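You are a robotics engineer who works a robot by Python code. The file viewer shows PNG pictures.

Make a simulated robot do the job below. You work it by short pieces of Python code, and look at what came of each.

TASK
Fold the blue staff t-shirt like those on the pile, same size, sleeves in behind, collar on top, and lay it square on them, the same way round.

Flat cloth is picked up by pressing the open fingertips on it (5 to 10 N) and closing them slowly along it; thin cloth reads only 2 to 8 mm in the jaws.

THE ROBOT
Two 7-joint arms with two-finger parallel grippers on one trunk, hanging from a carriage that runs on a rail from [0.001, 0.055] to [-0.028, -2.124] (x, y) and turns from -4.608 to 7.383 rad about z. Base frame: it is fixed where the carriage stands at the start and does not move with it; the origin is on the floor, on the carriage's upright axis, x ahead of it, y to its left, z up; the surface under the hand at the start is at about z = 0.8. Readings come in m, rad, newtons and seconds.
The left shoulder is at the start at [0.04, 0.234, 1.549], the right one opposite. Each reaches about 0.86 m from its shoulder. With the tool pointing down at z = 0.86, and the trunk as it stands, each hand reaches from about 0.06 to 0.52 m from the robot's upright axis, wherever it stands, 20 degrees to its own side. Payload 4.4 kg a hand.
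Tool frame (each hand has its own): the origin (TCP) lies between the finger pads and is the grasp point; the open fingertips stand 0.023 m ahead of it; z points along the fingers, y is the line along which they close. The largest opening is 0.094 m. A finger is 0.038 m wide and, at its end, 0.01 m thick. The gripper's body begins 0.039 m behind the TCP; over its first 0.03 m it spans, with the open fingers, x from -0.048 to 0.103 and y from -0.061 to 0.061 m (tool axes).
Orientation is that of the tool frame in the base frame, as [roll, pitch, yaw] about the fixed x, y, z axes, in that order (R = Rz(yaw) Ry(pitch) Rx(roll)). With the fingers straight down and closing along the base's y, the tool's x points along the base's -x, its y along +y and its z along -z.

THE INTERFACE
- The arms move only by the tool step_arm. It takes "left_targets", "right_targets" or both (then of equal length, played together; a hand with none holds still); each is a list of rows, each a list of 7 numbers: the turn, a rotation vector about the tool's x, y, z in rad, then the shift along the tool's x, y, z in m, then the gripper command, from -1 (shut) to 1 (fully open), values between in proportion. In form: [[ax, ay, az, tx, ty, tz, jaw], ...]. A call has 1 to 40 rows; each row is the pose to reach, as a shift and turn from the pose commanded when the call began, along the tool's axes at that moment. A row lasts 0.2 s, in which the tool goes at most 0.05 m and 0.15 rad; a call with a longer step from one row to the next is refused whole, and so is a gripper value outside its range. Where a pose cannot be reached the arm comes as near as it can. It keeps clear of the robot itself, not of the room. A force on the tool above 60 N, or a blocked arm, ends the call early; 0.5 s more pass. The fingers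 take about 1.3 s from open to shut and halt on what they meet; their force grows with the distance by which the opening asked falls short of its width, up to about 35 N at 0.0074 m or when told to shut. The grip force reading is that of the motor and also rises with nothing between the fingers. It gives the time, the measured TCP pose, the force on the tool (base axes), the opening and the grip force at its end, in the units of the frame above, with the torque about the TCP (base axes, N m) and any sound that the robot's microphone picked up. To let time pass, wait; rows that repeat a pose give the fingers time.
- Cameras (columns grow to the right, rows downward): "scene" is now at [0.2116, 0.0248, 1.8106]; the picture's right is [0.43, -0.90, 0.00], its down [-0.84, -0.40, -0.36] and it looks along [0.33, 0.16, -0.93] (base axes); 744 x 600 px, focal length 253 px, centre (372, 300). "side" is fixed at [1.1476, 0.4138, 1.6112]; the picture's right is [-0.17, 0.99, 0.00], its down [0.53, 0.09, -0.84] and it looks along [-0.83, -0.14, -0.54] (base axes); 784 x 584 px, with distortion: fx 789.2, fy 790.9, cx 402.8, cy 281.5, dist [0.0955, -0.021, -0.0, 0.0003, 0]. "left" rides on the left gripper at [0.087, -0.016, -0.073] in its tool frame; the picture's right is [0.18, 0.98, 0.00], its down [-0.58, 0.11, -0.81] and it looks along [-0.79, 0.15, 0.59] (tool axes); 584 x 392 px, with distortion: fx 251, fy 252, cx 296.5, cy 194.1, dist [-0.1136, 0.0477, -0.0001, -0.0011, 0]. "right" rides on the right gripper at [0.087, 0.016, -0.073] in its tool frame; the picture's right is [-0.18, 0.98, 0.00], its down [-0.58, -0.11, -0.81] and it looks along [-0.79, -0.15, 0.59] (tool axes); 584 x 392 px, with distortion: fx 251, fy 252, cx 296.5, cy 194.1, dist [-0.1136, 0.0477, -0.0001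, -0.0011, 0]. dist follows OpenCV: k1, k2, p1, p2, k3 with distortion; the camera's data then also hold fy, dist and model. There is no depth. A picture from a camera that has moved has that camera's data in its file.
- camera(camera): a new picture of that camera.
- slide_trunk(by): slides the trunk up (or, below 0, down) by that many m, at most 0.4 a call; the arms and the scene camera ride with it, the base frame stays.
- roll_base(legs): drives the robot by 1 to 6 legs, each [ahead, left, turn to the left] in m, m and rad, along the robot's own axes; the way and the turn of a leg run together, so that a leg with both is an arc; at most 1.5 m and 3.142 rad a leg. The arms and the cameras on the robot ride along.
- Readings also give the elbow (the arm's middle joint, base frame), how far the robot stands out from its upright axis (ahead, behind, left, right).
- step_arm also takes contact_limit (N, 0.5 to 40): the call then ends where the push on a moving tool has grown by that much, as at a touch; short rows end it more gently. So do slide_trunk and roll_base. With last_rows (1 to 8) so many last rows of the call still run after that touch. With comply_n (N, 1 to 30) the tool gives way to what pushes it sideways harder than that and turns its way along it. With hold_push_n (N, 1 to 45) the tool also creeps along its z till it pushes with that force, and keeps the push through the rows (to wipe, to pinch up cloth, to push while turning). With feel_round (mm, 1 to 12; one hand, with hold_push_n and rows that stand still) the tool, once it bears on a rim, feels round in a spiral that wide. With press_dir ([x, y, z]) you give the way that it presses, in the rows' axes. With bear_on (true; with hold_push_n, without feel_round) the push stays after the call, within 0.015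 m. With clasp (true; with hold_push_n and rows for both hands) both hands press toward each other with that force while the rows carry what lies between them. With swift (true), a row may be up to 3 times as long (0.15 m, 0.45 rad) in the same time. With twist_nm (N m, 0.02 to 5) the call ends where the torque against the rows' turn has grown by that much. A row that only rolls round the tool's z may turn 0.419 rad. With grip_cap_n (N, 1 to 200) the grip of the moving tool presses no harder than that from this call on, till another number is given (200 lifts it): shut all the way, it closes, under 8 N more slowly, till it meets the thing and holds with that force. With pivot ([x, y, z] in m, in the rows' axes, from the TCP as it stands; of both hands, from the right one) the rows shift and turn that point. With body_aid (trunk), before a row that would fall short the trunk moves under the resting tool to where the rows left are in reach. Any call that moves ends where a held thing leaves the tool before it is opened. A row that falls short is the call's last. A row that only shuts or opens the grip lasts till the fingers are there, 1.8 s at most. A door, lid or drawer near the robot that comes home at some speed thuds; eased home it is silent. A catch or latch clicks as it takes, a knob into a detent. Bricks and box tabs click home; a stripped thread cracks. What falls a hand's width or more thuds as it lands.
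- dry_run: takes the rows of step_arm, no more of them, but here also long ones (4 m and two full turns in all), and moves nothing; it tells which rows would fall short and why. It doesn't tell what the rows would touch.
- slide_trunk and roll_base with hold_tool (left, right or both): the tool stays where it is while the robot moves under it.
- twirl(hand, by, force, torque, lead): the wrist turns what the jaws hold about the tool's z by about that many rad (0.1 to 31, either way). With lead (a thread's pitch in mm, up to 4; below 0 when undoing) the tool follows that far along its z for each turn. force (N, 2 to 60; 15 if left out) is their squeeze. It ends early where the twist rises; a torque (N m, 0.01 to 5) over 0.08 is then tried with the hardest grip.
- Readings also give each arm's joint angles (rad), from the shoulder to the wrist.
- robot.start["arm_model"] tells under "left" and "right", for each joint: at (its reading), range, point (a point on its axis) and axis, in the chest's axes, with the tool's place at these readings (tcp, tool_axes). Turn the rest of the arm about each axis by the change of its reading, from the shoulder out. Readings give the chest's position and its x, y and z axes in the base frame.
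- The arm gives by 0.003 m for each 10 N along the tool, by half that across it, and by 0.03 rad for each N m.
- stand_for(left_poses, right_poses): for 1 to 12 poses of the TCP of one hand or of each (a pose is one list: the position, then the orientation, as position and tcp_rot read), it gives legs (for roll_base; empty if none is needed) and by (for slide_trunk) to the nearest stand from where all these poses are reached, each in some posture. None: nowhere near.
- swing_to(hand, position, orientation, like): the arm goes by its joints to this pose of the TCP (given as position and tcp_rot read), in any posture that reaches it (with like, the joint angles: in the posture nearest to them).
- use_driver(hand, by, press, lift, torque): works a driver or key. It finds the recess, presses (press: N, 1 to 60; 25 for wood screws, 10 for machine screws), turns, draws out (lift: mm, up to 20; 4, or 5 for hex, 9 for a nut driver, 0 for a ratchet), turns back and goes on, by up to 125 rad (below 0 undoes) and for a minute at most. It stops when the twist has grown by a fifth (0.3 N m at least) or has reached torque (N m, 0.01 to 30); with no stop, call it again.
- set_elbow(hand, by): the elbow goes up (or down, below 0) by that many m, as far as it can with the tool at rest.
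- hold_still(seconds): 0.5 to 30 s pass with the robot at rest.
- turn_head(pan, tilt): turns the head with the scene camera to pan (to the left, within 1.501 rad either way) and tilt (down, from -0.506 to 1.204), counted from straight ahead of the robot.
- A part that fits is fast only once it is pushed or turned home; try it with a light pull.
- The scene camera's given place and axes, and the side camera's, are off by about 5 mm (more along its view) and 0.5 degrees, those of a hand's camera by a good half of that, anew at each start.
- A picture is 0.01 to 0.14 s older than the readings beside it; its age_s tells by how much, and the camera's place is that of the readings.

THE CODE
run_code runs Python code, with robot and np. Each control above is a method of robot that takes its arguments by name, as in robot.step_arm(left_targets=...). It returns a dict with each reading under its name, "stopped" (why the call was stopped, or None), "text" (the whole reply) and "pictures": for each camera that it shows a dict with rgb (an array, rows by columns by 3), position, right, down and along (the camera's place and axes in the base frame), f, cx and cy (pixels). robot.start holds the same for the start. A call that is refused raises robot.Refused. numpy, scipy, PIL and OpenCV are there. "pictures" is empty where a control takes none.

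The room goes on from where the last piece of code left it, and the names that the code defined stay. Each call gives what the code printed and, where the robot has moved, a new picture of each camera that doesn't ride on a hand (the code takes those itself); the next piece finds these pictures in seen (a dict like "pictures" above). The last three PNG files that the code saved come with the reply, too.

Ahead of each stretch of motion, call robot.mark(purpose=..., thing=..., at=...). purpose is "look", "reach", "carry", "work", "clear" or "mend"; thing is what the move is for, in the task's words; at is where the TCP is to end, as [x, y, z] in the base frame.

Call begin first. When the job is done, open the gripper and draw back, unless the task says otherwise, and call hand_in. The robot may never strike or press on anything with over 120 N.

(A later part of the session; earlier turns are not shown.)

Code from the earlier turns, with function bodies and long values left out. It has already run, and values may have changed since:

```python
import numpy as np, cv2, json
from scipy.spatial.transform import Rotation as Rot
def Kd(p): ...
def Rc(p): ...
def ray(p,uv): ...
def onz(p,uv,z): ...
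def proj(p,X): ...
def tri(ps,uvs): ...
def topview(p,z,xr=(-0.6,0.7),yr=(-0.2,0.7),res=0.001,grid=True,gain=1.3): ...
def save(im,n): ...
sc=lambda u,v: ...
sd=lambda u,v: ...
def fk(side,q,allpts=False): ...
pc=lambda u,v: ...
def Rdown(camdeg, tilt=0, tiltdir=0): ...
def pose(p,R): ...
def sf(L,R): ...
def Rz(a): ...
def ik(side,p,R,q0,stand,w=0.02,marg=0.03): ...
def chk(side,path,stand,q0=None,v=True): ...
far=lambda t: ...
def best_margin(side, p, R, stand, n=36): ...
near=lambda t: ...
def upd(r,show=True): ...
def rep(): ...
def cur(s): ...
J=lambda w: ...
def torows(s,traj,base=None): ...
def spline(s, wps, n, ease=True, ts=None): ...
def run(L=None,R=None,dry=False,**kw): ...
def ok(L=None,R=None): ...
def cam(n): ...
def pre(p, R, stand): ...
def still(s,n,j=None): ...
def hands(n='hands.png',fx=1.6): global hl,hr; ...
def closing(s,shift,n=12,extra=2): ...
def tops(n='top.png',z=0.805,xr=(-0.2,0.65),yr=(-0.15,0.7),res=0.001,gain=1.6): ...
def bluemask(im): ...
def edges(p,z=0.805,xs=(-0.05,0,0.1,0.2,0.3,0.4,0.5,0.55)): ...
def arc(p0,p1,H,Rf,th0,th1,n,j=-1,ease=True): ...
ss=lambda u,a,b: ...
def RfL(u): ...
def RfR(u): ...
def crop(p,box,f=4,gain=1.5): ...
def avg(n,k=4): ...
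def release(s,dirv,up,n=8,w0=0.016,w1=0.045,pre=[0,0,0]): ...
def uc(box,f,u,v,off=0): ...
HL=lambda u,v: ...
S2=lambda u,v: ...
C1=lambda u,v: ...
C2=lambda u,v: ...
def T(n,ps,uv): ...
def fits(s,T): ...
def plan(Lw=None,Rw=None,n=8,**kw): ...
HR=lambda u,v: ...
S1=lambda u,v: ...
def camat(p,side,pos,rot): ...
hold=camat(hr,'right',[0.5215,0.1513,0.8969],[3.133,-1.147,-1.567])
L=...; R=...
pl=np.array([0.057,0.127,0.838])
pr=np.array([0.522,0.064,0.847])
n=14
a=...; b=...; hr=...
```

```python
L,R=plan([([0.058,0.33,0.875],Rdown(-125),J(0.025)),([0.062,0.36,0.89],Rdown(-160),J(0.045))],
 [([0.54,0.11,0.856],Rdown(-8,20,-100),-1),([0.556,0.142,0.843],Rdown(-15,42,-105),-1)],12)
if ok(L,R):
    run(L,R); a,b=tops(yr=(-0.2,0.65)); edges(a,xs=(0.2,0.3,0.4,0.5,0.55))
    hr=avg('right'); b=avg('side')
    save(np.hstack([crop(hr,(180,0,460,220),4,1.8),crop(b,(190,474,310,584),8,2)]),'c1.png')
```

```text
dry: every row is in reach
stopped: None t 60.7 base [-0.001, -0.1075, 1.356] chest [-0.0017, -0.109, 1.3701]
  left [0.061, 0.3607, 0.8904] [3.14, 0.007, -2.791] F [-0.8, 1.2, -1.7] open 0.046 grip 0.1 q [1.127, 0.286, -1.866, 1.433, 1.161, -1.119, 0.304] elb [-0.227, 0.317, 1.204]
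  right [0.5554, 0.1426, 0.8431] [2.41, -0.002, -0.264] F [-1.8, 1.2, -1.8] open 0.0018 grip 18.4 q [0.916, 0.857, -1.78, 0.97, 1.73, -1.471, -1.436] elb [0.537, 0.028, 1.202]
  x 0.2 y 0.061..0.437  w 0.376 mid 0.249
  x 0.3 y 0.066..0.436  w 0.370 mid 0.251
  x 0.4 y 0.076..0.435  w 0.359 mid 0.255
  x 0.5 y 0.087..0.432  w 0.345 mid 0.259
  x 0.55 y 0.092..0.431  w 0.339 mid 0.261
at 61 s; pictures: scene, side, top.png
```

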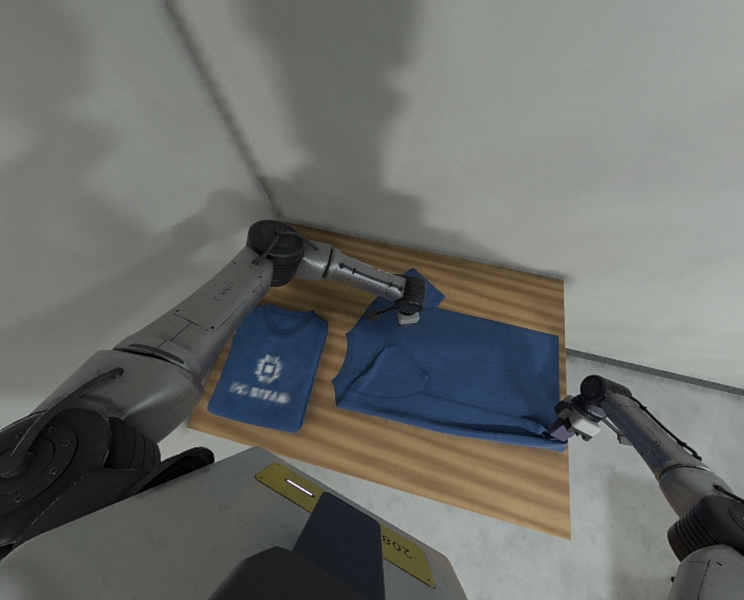

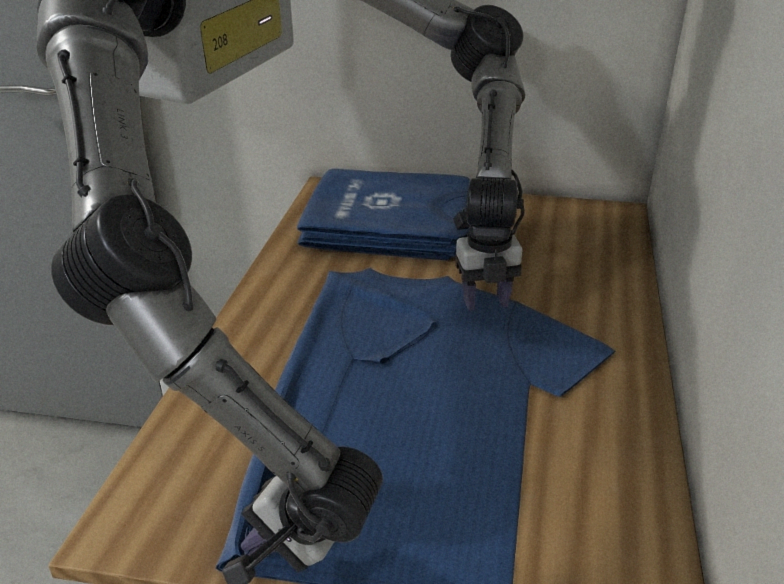

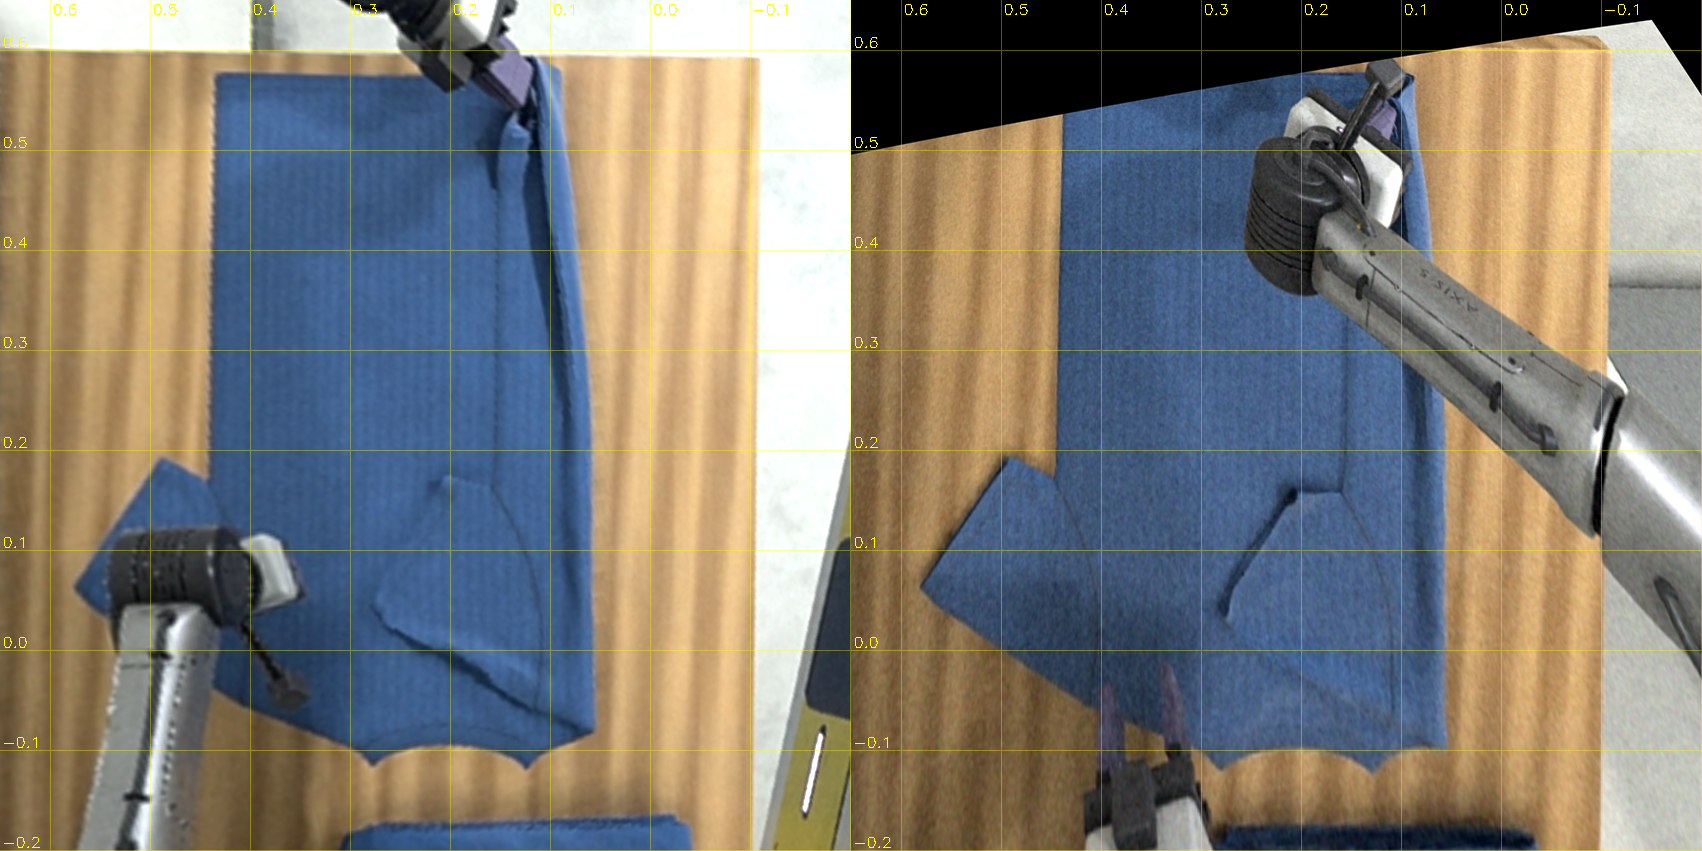

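```python
rep()
hr,b,a=avg('right'),avg('side'),avg('scene')
save(crop(hr,(100,0,500,280),4,1.8),'c1.png')
save(np.hstack([crop(b,(190,464,310,584),7,2),crop(a,(490,385,610,505),7,2)]),'c2.png')
```

```text
stopped: None t 60.7 base [-0.001, -0.1075, 1.356] chest [-0.0017, -0.109, 1.3701]
  left [0.061, 0.3607, 0.8904] [3.14, 0.007, -2.791] F [-0.8, 1.2, -1.7] open 0.046 grip 0.1 q [1.127, 0.286, -1.866, 1.433, 1.161, -1.119, 0.304] elb [-0.227, 0.317, 1.204]
  right [0.5554, 0.1426, 0.8431] [2.41, -0.002, -0.264] F [-1.8, 1.2, -1.8] open 0.0018 grip 18.4 q [0.916, 0.857, -1.78, 0.97, 1.73, -1.471, -1.436] elb [0.537, 0.028, 1.202]
at 61 s; pictures: c1.png, c2.png
```

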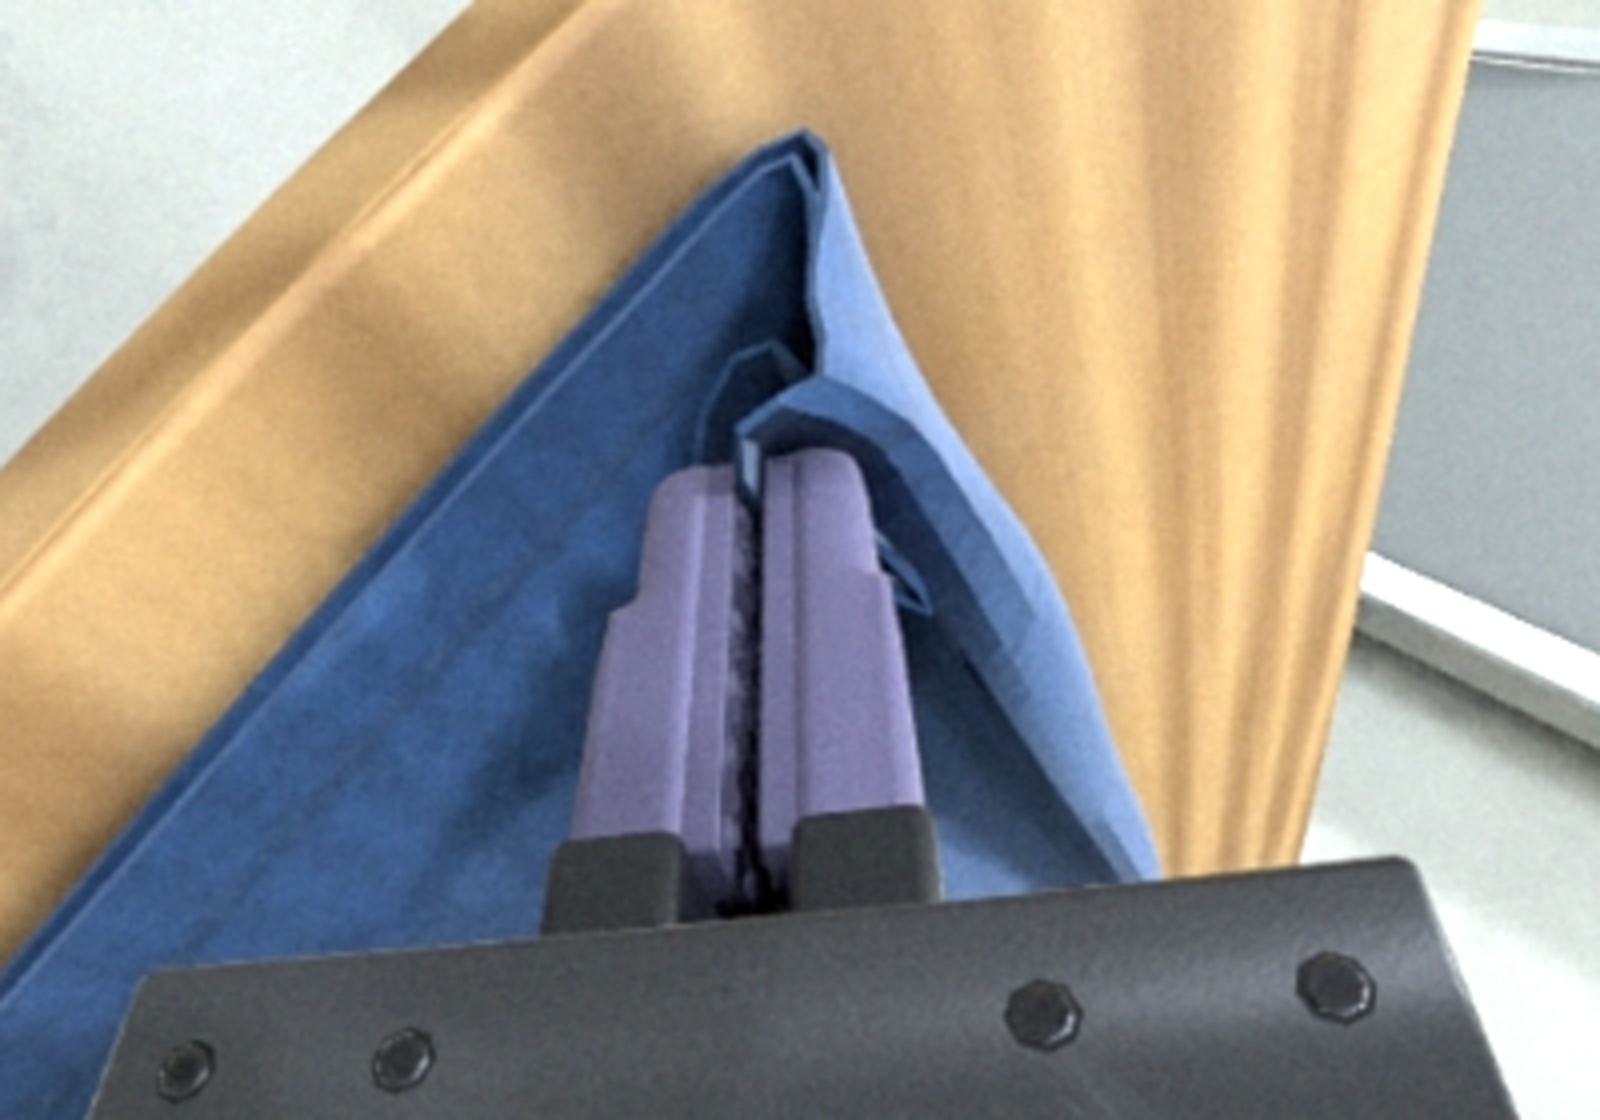

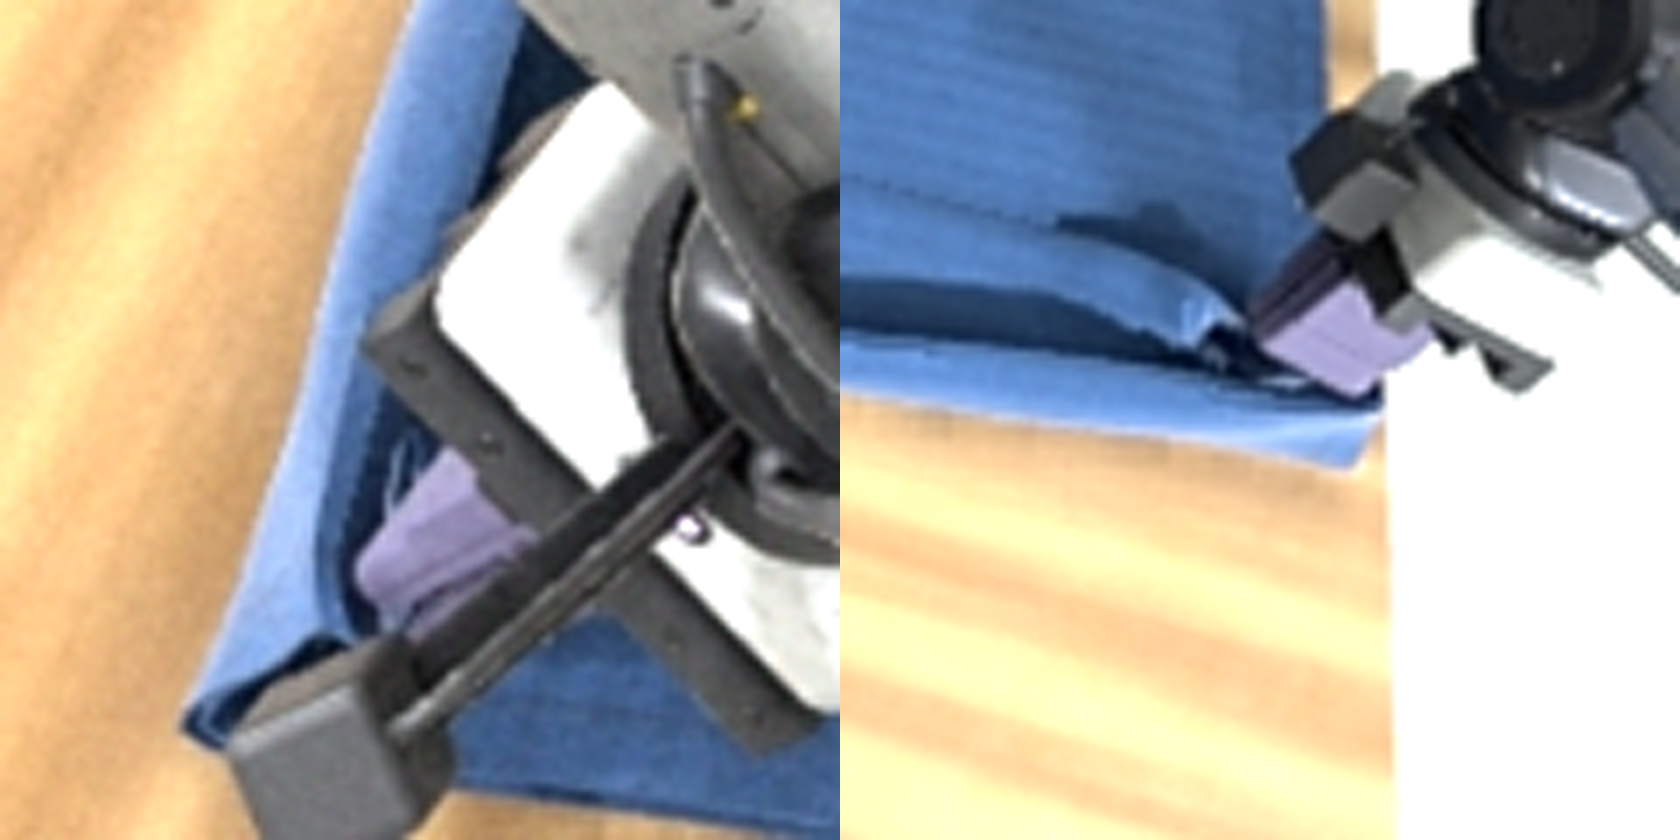

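```python
L,R=plan(None,[([0.557,0.095,0.852],Rdown(-5,5,-90),-1),([0.556,0.042,0.838],Rdown(0,30,90),-1)],12)
if ok(L,R):
    run(L,R); a,b=tops(yr=(-0.2,0.65)); edges(a,xs=(0.2,0.3,0.4,0.5,0.55))
    hr=avg('right'); b=avg('side')
    save(np.hstack([crop(hr,(140,0,420,220),4,1.8),crop(b,(175,464,295,574),8,2)]),'c1.png')
```

```text
dry: every row is in reach
stopped: None t 63.7 base [-0.001, -0.1075, 1.356] chest [-0.0017, -0.1089, 1.3701]
  left [0.0609, 0.3608, 0.8905] [3.14, 0.007, -2.789] F [0.1, 0.2, 1.0] open 0.046 grip 0.0 q [1.127, 0.286, -1.866, 1.433, 1.161, -1.119, 0.305] elb [-0.227, 0.317, 1.204]
  right [0.5562, 0.0421, 0.8381] [-2.616, 0.003, 0.004] F [0.7, 0.4, 1.2] open 0.0018 grip 18.3 q [-0.065, 1.367, -1.066, 1.688, -0.382, -0.19, 0.079] elb [0.59, -0.19, 1.267]
  x 0.2 y 0.059..0.437  w 0.378 mid 0.248
  x 0.3 y 0.057..0.436  w 0.379 mid 0.246
  x 0.4 y 0.055..0.435  w 0.380 mid 0.245
  x 0.5 y 0.051..0.433  w 0.382 mid 0.242
  x 0.55 y 0.065..0.432  w 0.367 mid 0.248
at 64 s; pictures: scene, side, top.png
```

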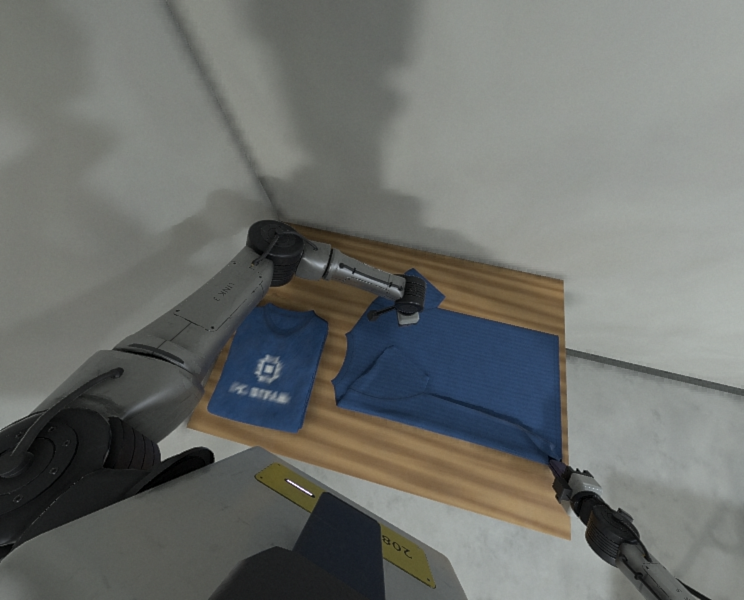

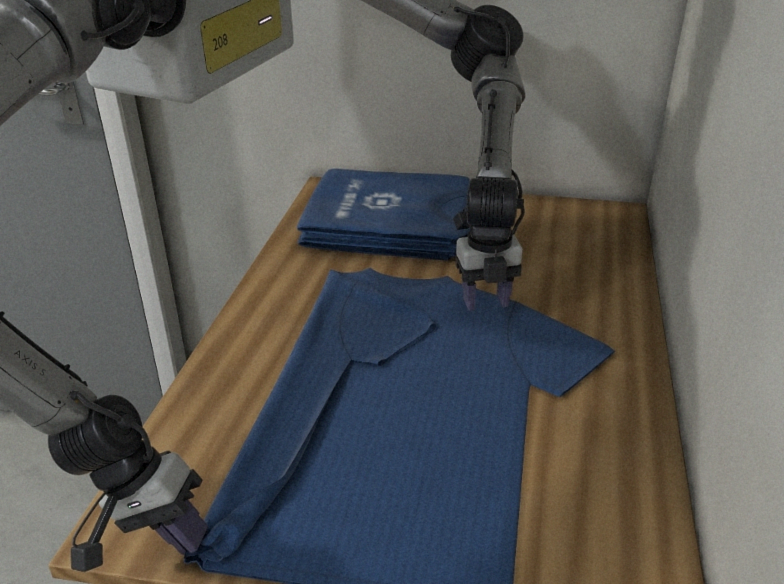

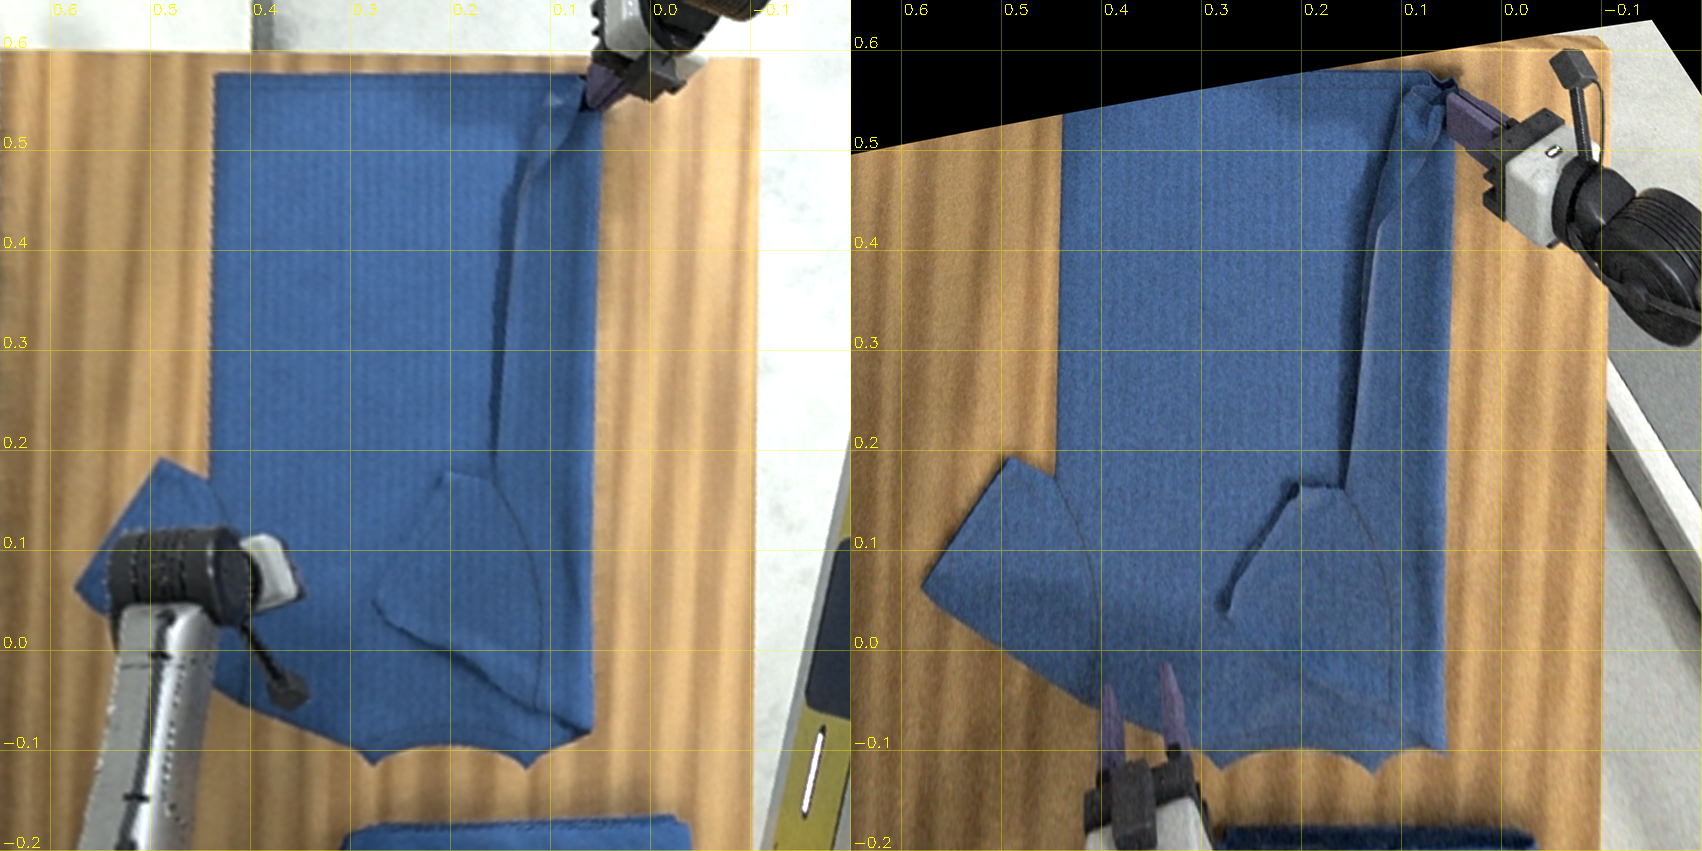

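```python
a=avg('scene')
save(np.hstack([crop(hr,(140,20,380,240),4,1.8),crop(b,(175,464,295,574),8,2)]),'c1.png')
save(crop(a,(490,400,580,480),11,2),'c2.png')
```

```text
at 64 s; pictures: c1.png, c2.png
```

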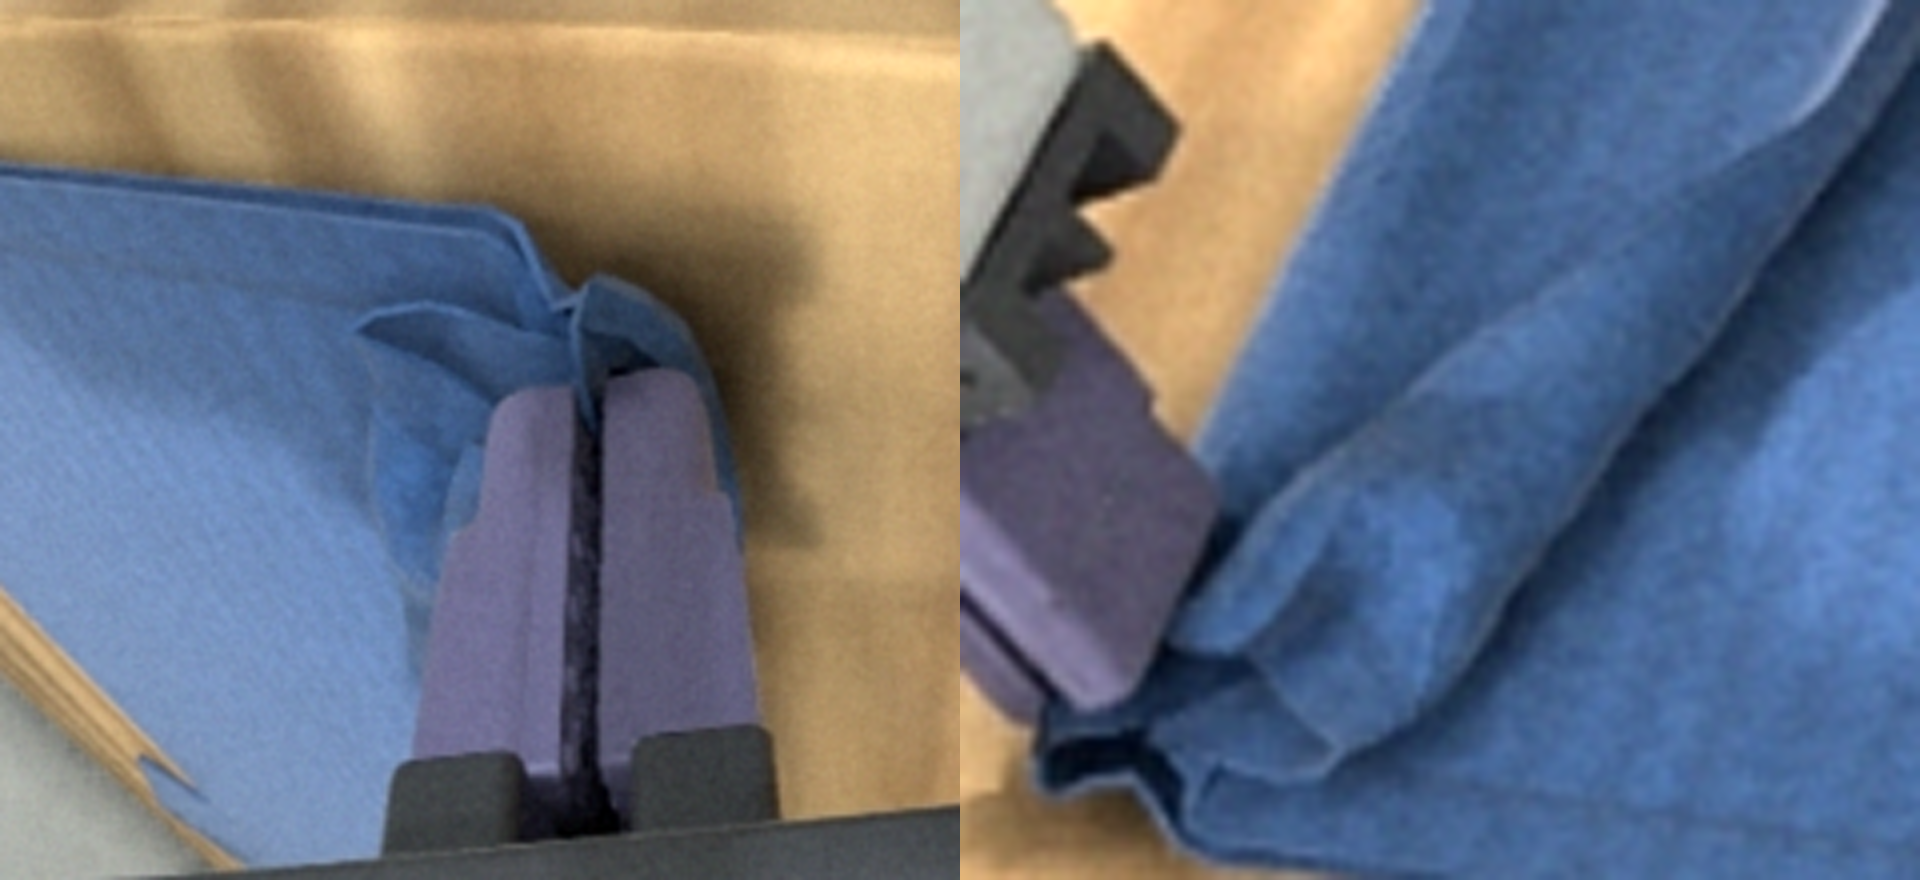

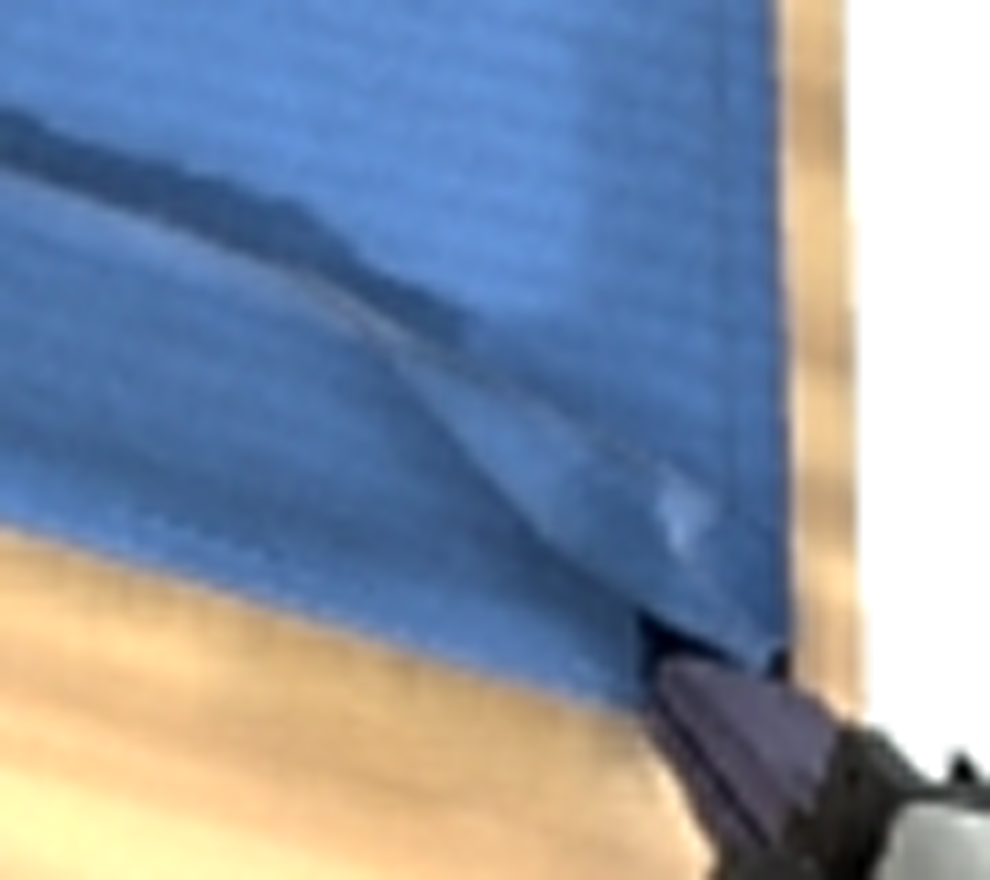

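```python
p,Rm=cur('right')
R=[(p,Rm,J(0.016)),(p,Rm,J(0.018))]+[(p+np.array(d),Rm,J(w)) for d,w in[([0,-0.004,0.006],0.018),([-0.003,-0.010,0.014],0.018),([-0.012,-0.014,0.018],0.016),([-0.024,-0.014,0.018],0.01),([-0.033,-0.013,0.015],0.005)]]
if ok(None,R):
    run(None,R)
    hr,b,a=avg('right'),avg('side'),avg('scene')
    save(np.hstack([crop(hr,(140,0,380,220),4,1.8),crop(b,(175,464,295,574),8,2)]),'c1.png')
    save(crop(a,(490,400,580,480),11,2),'c2.png')
```

```text
dry: every row is in reach
stopped: None t 66.0 base [-0.001, -0.1075, 1.356] chest [-0.0016, -0.109, 1.3701]
  left [0.0611, 0.3606, 0.8904] [3.14, 0.007, -2.791] F [0.4, 0.5, -0.4] open 0.046 grip 0.0 q [1.127, 0.286, -1.866, 1.433, 1.161, -1.119, 0.305] elb [-0.227, 0.317, 1.204]
  right [0.5239, 0.0291, 0.8527] [-2.618, 0.003, 0.002] F [1.8, 0.6, 1.8] open 0.0047 grip 0.0 q [-0.14, 1.401, -1.038, 1.824, -0.4, -0.3, 0.096] elb [0.593, -0.195, 1.279]
at 66 s; pictures: scene, side, c1.png, c2.png
```

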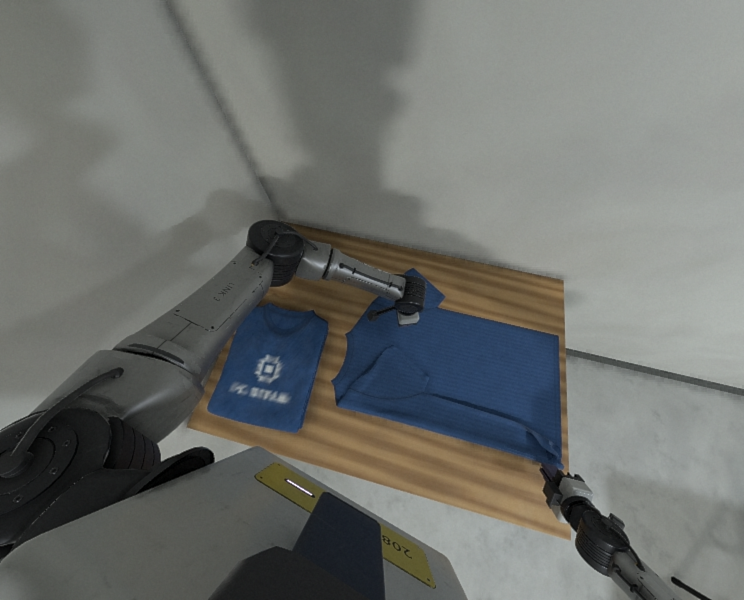

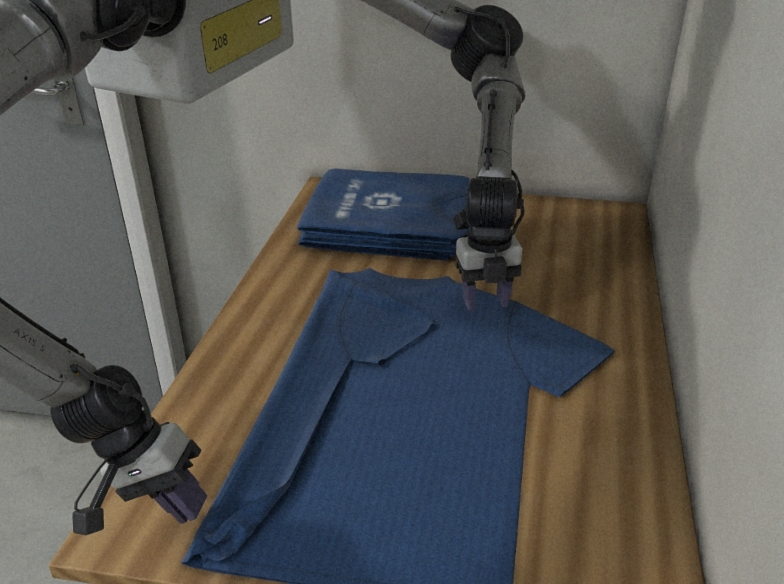

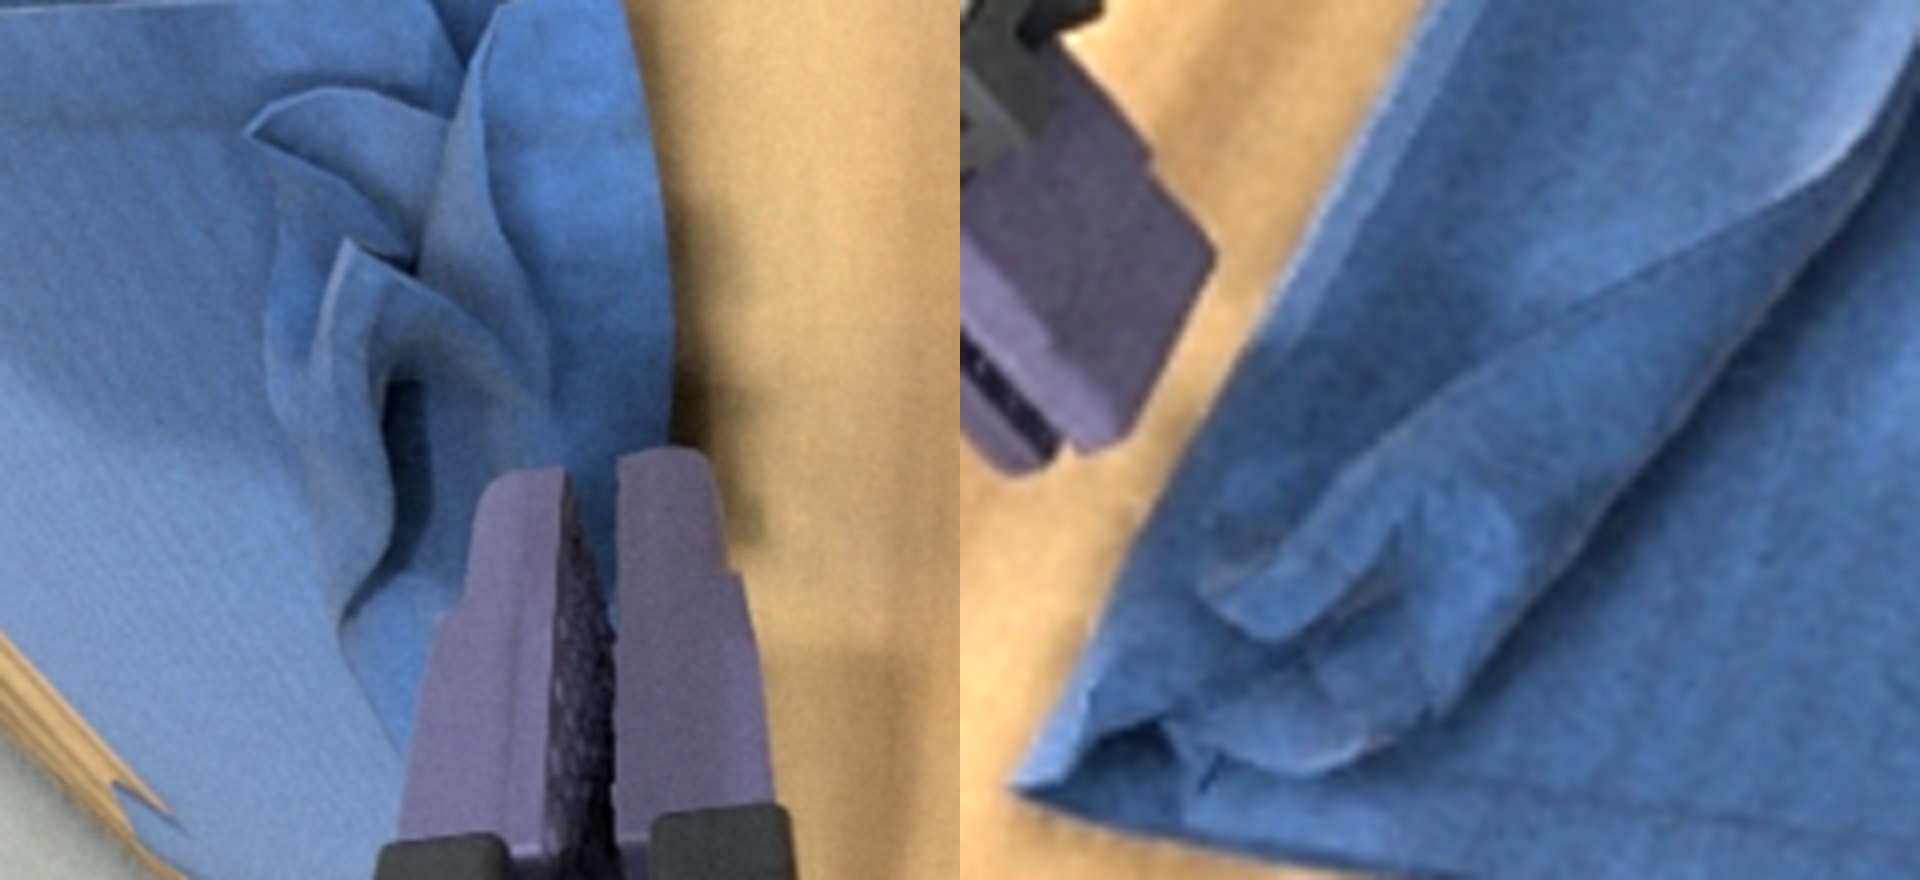

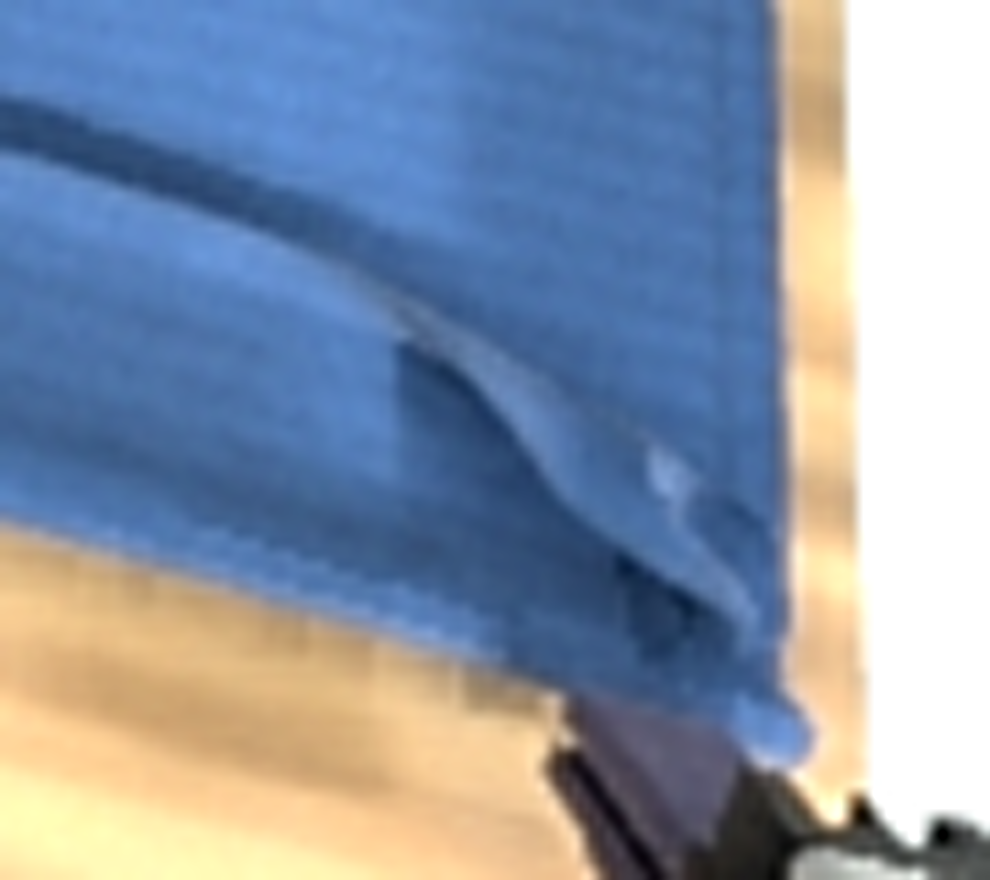

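```python
def tip(p,Rm,j): return (np.array(p)-0.023*Rm[:,2],Rm,j)
L,R=plan(None,[tip([0.518,0.072,0.8235],Rdown(0,22,90),J(0.005)),tip([0.525,0.11,0.817],Rdown(-5,8,90),J(0.005)),tip([0.538,0.15,0.814],Rdown(-10,4,-90),J(0.005)),tip([0.553,0.195,0.815],Rdown(-10,10,-90),J(0.005))],16)
if ok(None,R):
    run(None,R)
    hr,b,a=avg('right'),avg('side'),avg('scene')
    save(np.hstack([crop(hr,(240,0,560,293),3,1.8)[:879],crop(b,(175,464,295,574),8,2)[:879]]),'c1.png')
    a,b=tops(yr=(-0.2,0.65)); edges(a,xs=(0.2,0.3,0.4,0.5,0.55))
```

```text
dry: every row is in reach
stopped: None t 69.6 base [-0.001, -0.1075, 1.356] chest [-0.0017, -0.1088, 1.3695]
  left [0.061, 0.3608, 0.8905] [3.14, 0.007, -2.791] F [-0.2, 0.0, -1.3] open 0.046 grip 0.1 q [1.127, 0.286, -1.866, 1.435, 1.161, -1.119, 0.305] elb [-0.227, 0.318, 1.204]
  right [0.5525, 0.1994, 0.8381] [2.974, -0.026, -0.173] F [-0.6, 1.3, -0.2] open 0.0047 grip 0.1 q [0.799, 0.995, -1.52, 1.283, 1.332, -1.052, -1.258] elb [0.562, -0.022, 1.21]
  x 0.2 y 0.059..0.437  w 0.378 mid 0.248
  x 0.3 y 0.058..0.436  w 0.378 mid 0.247
  x 0.4 y 0.058..0.435  w 0.377 mid 0.246
  x 0.5 y 0.060..0.433  w 0.373 mid 0.246
  x 0.55 y 0.061..0.432  w 0.371 mid 0.246
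at 70 s; pictures: scene, side, c1.png, top.png
```

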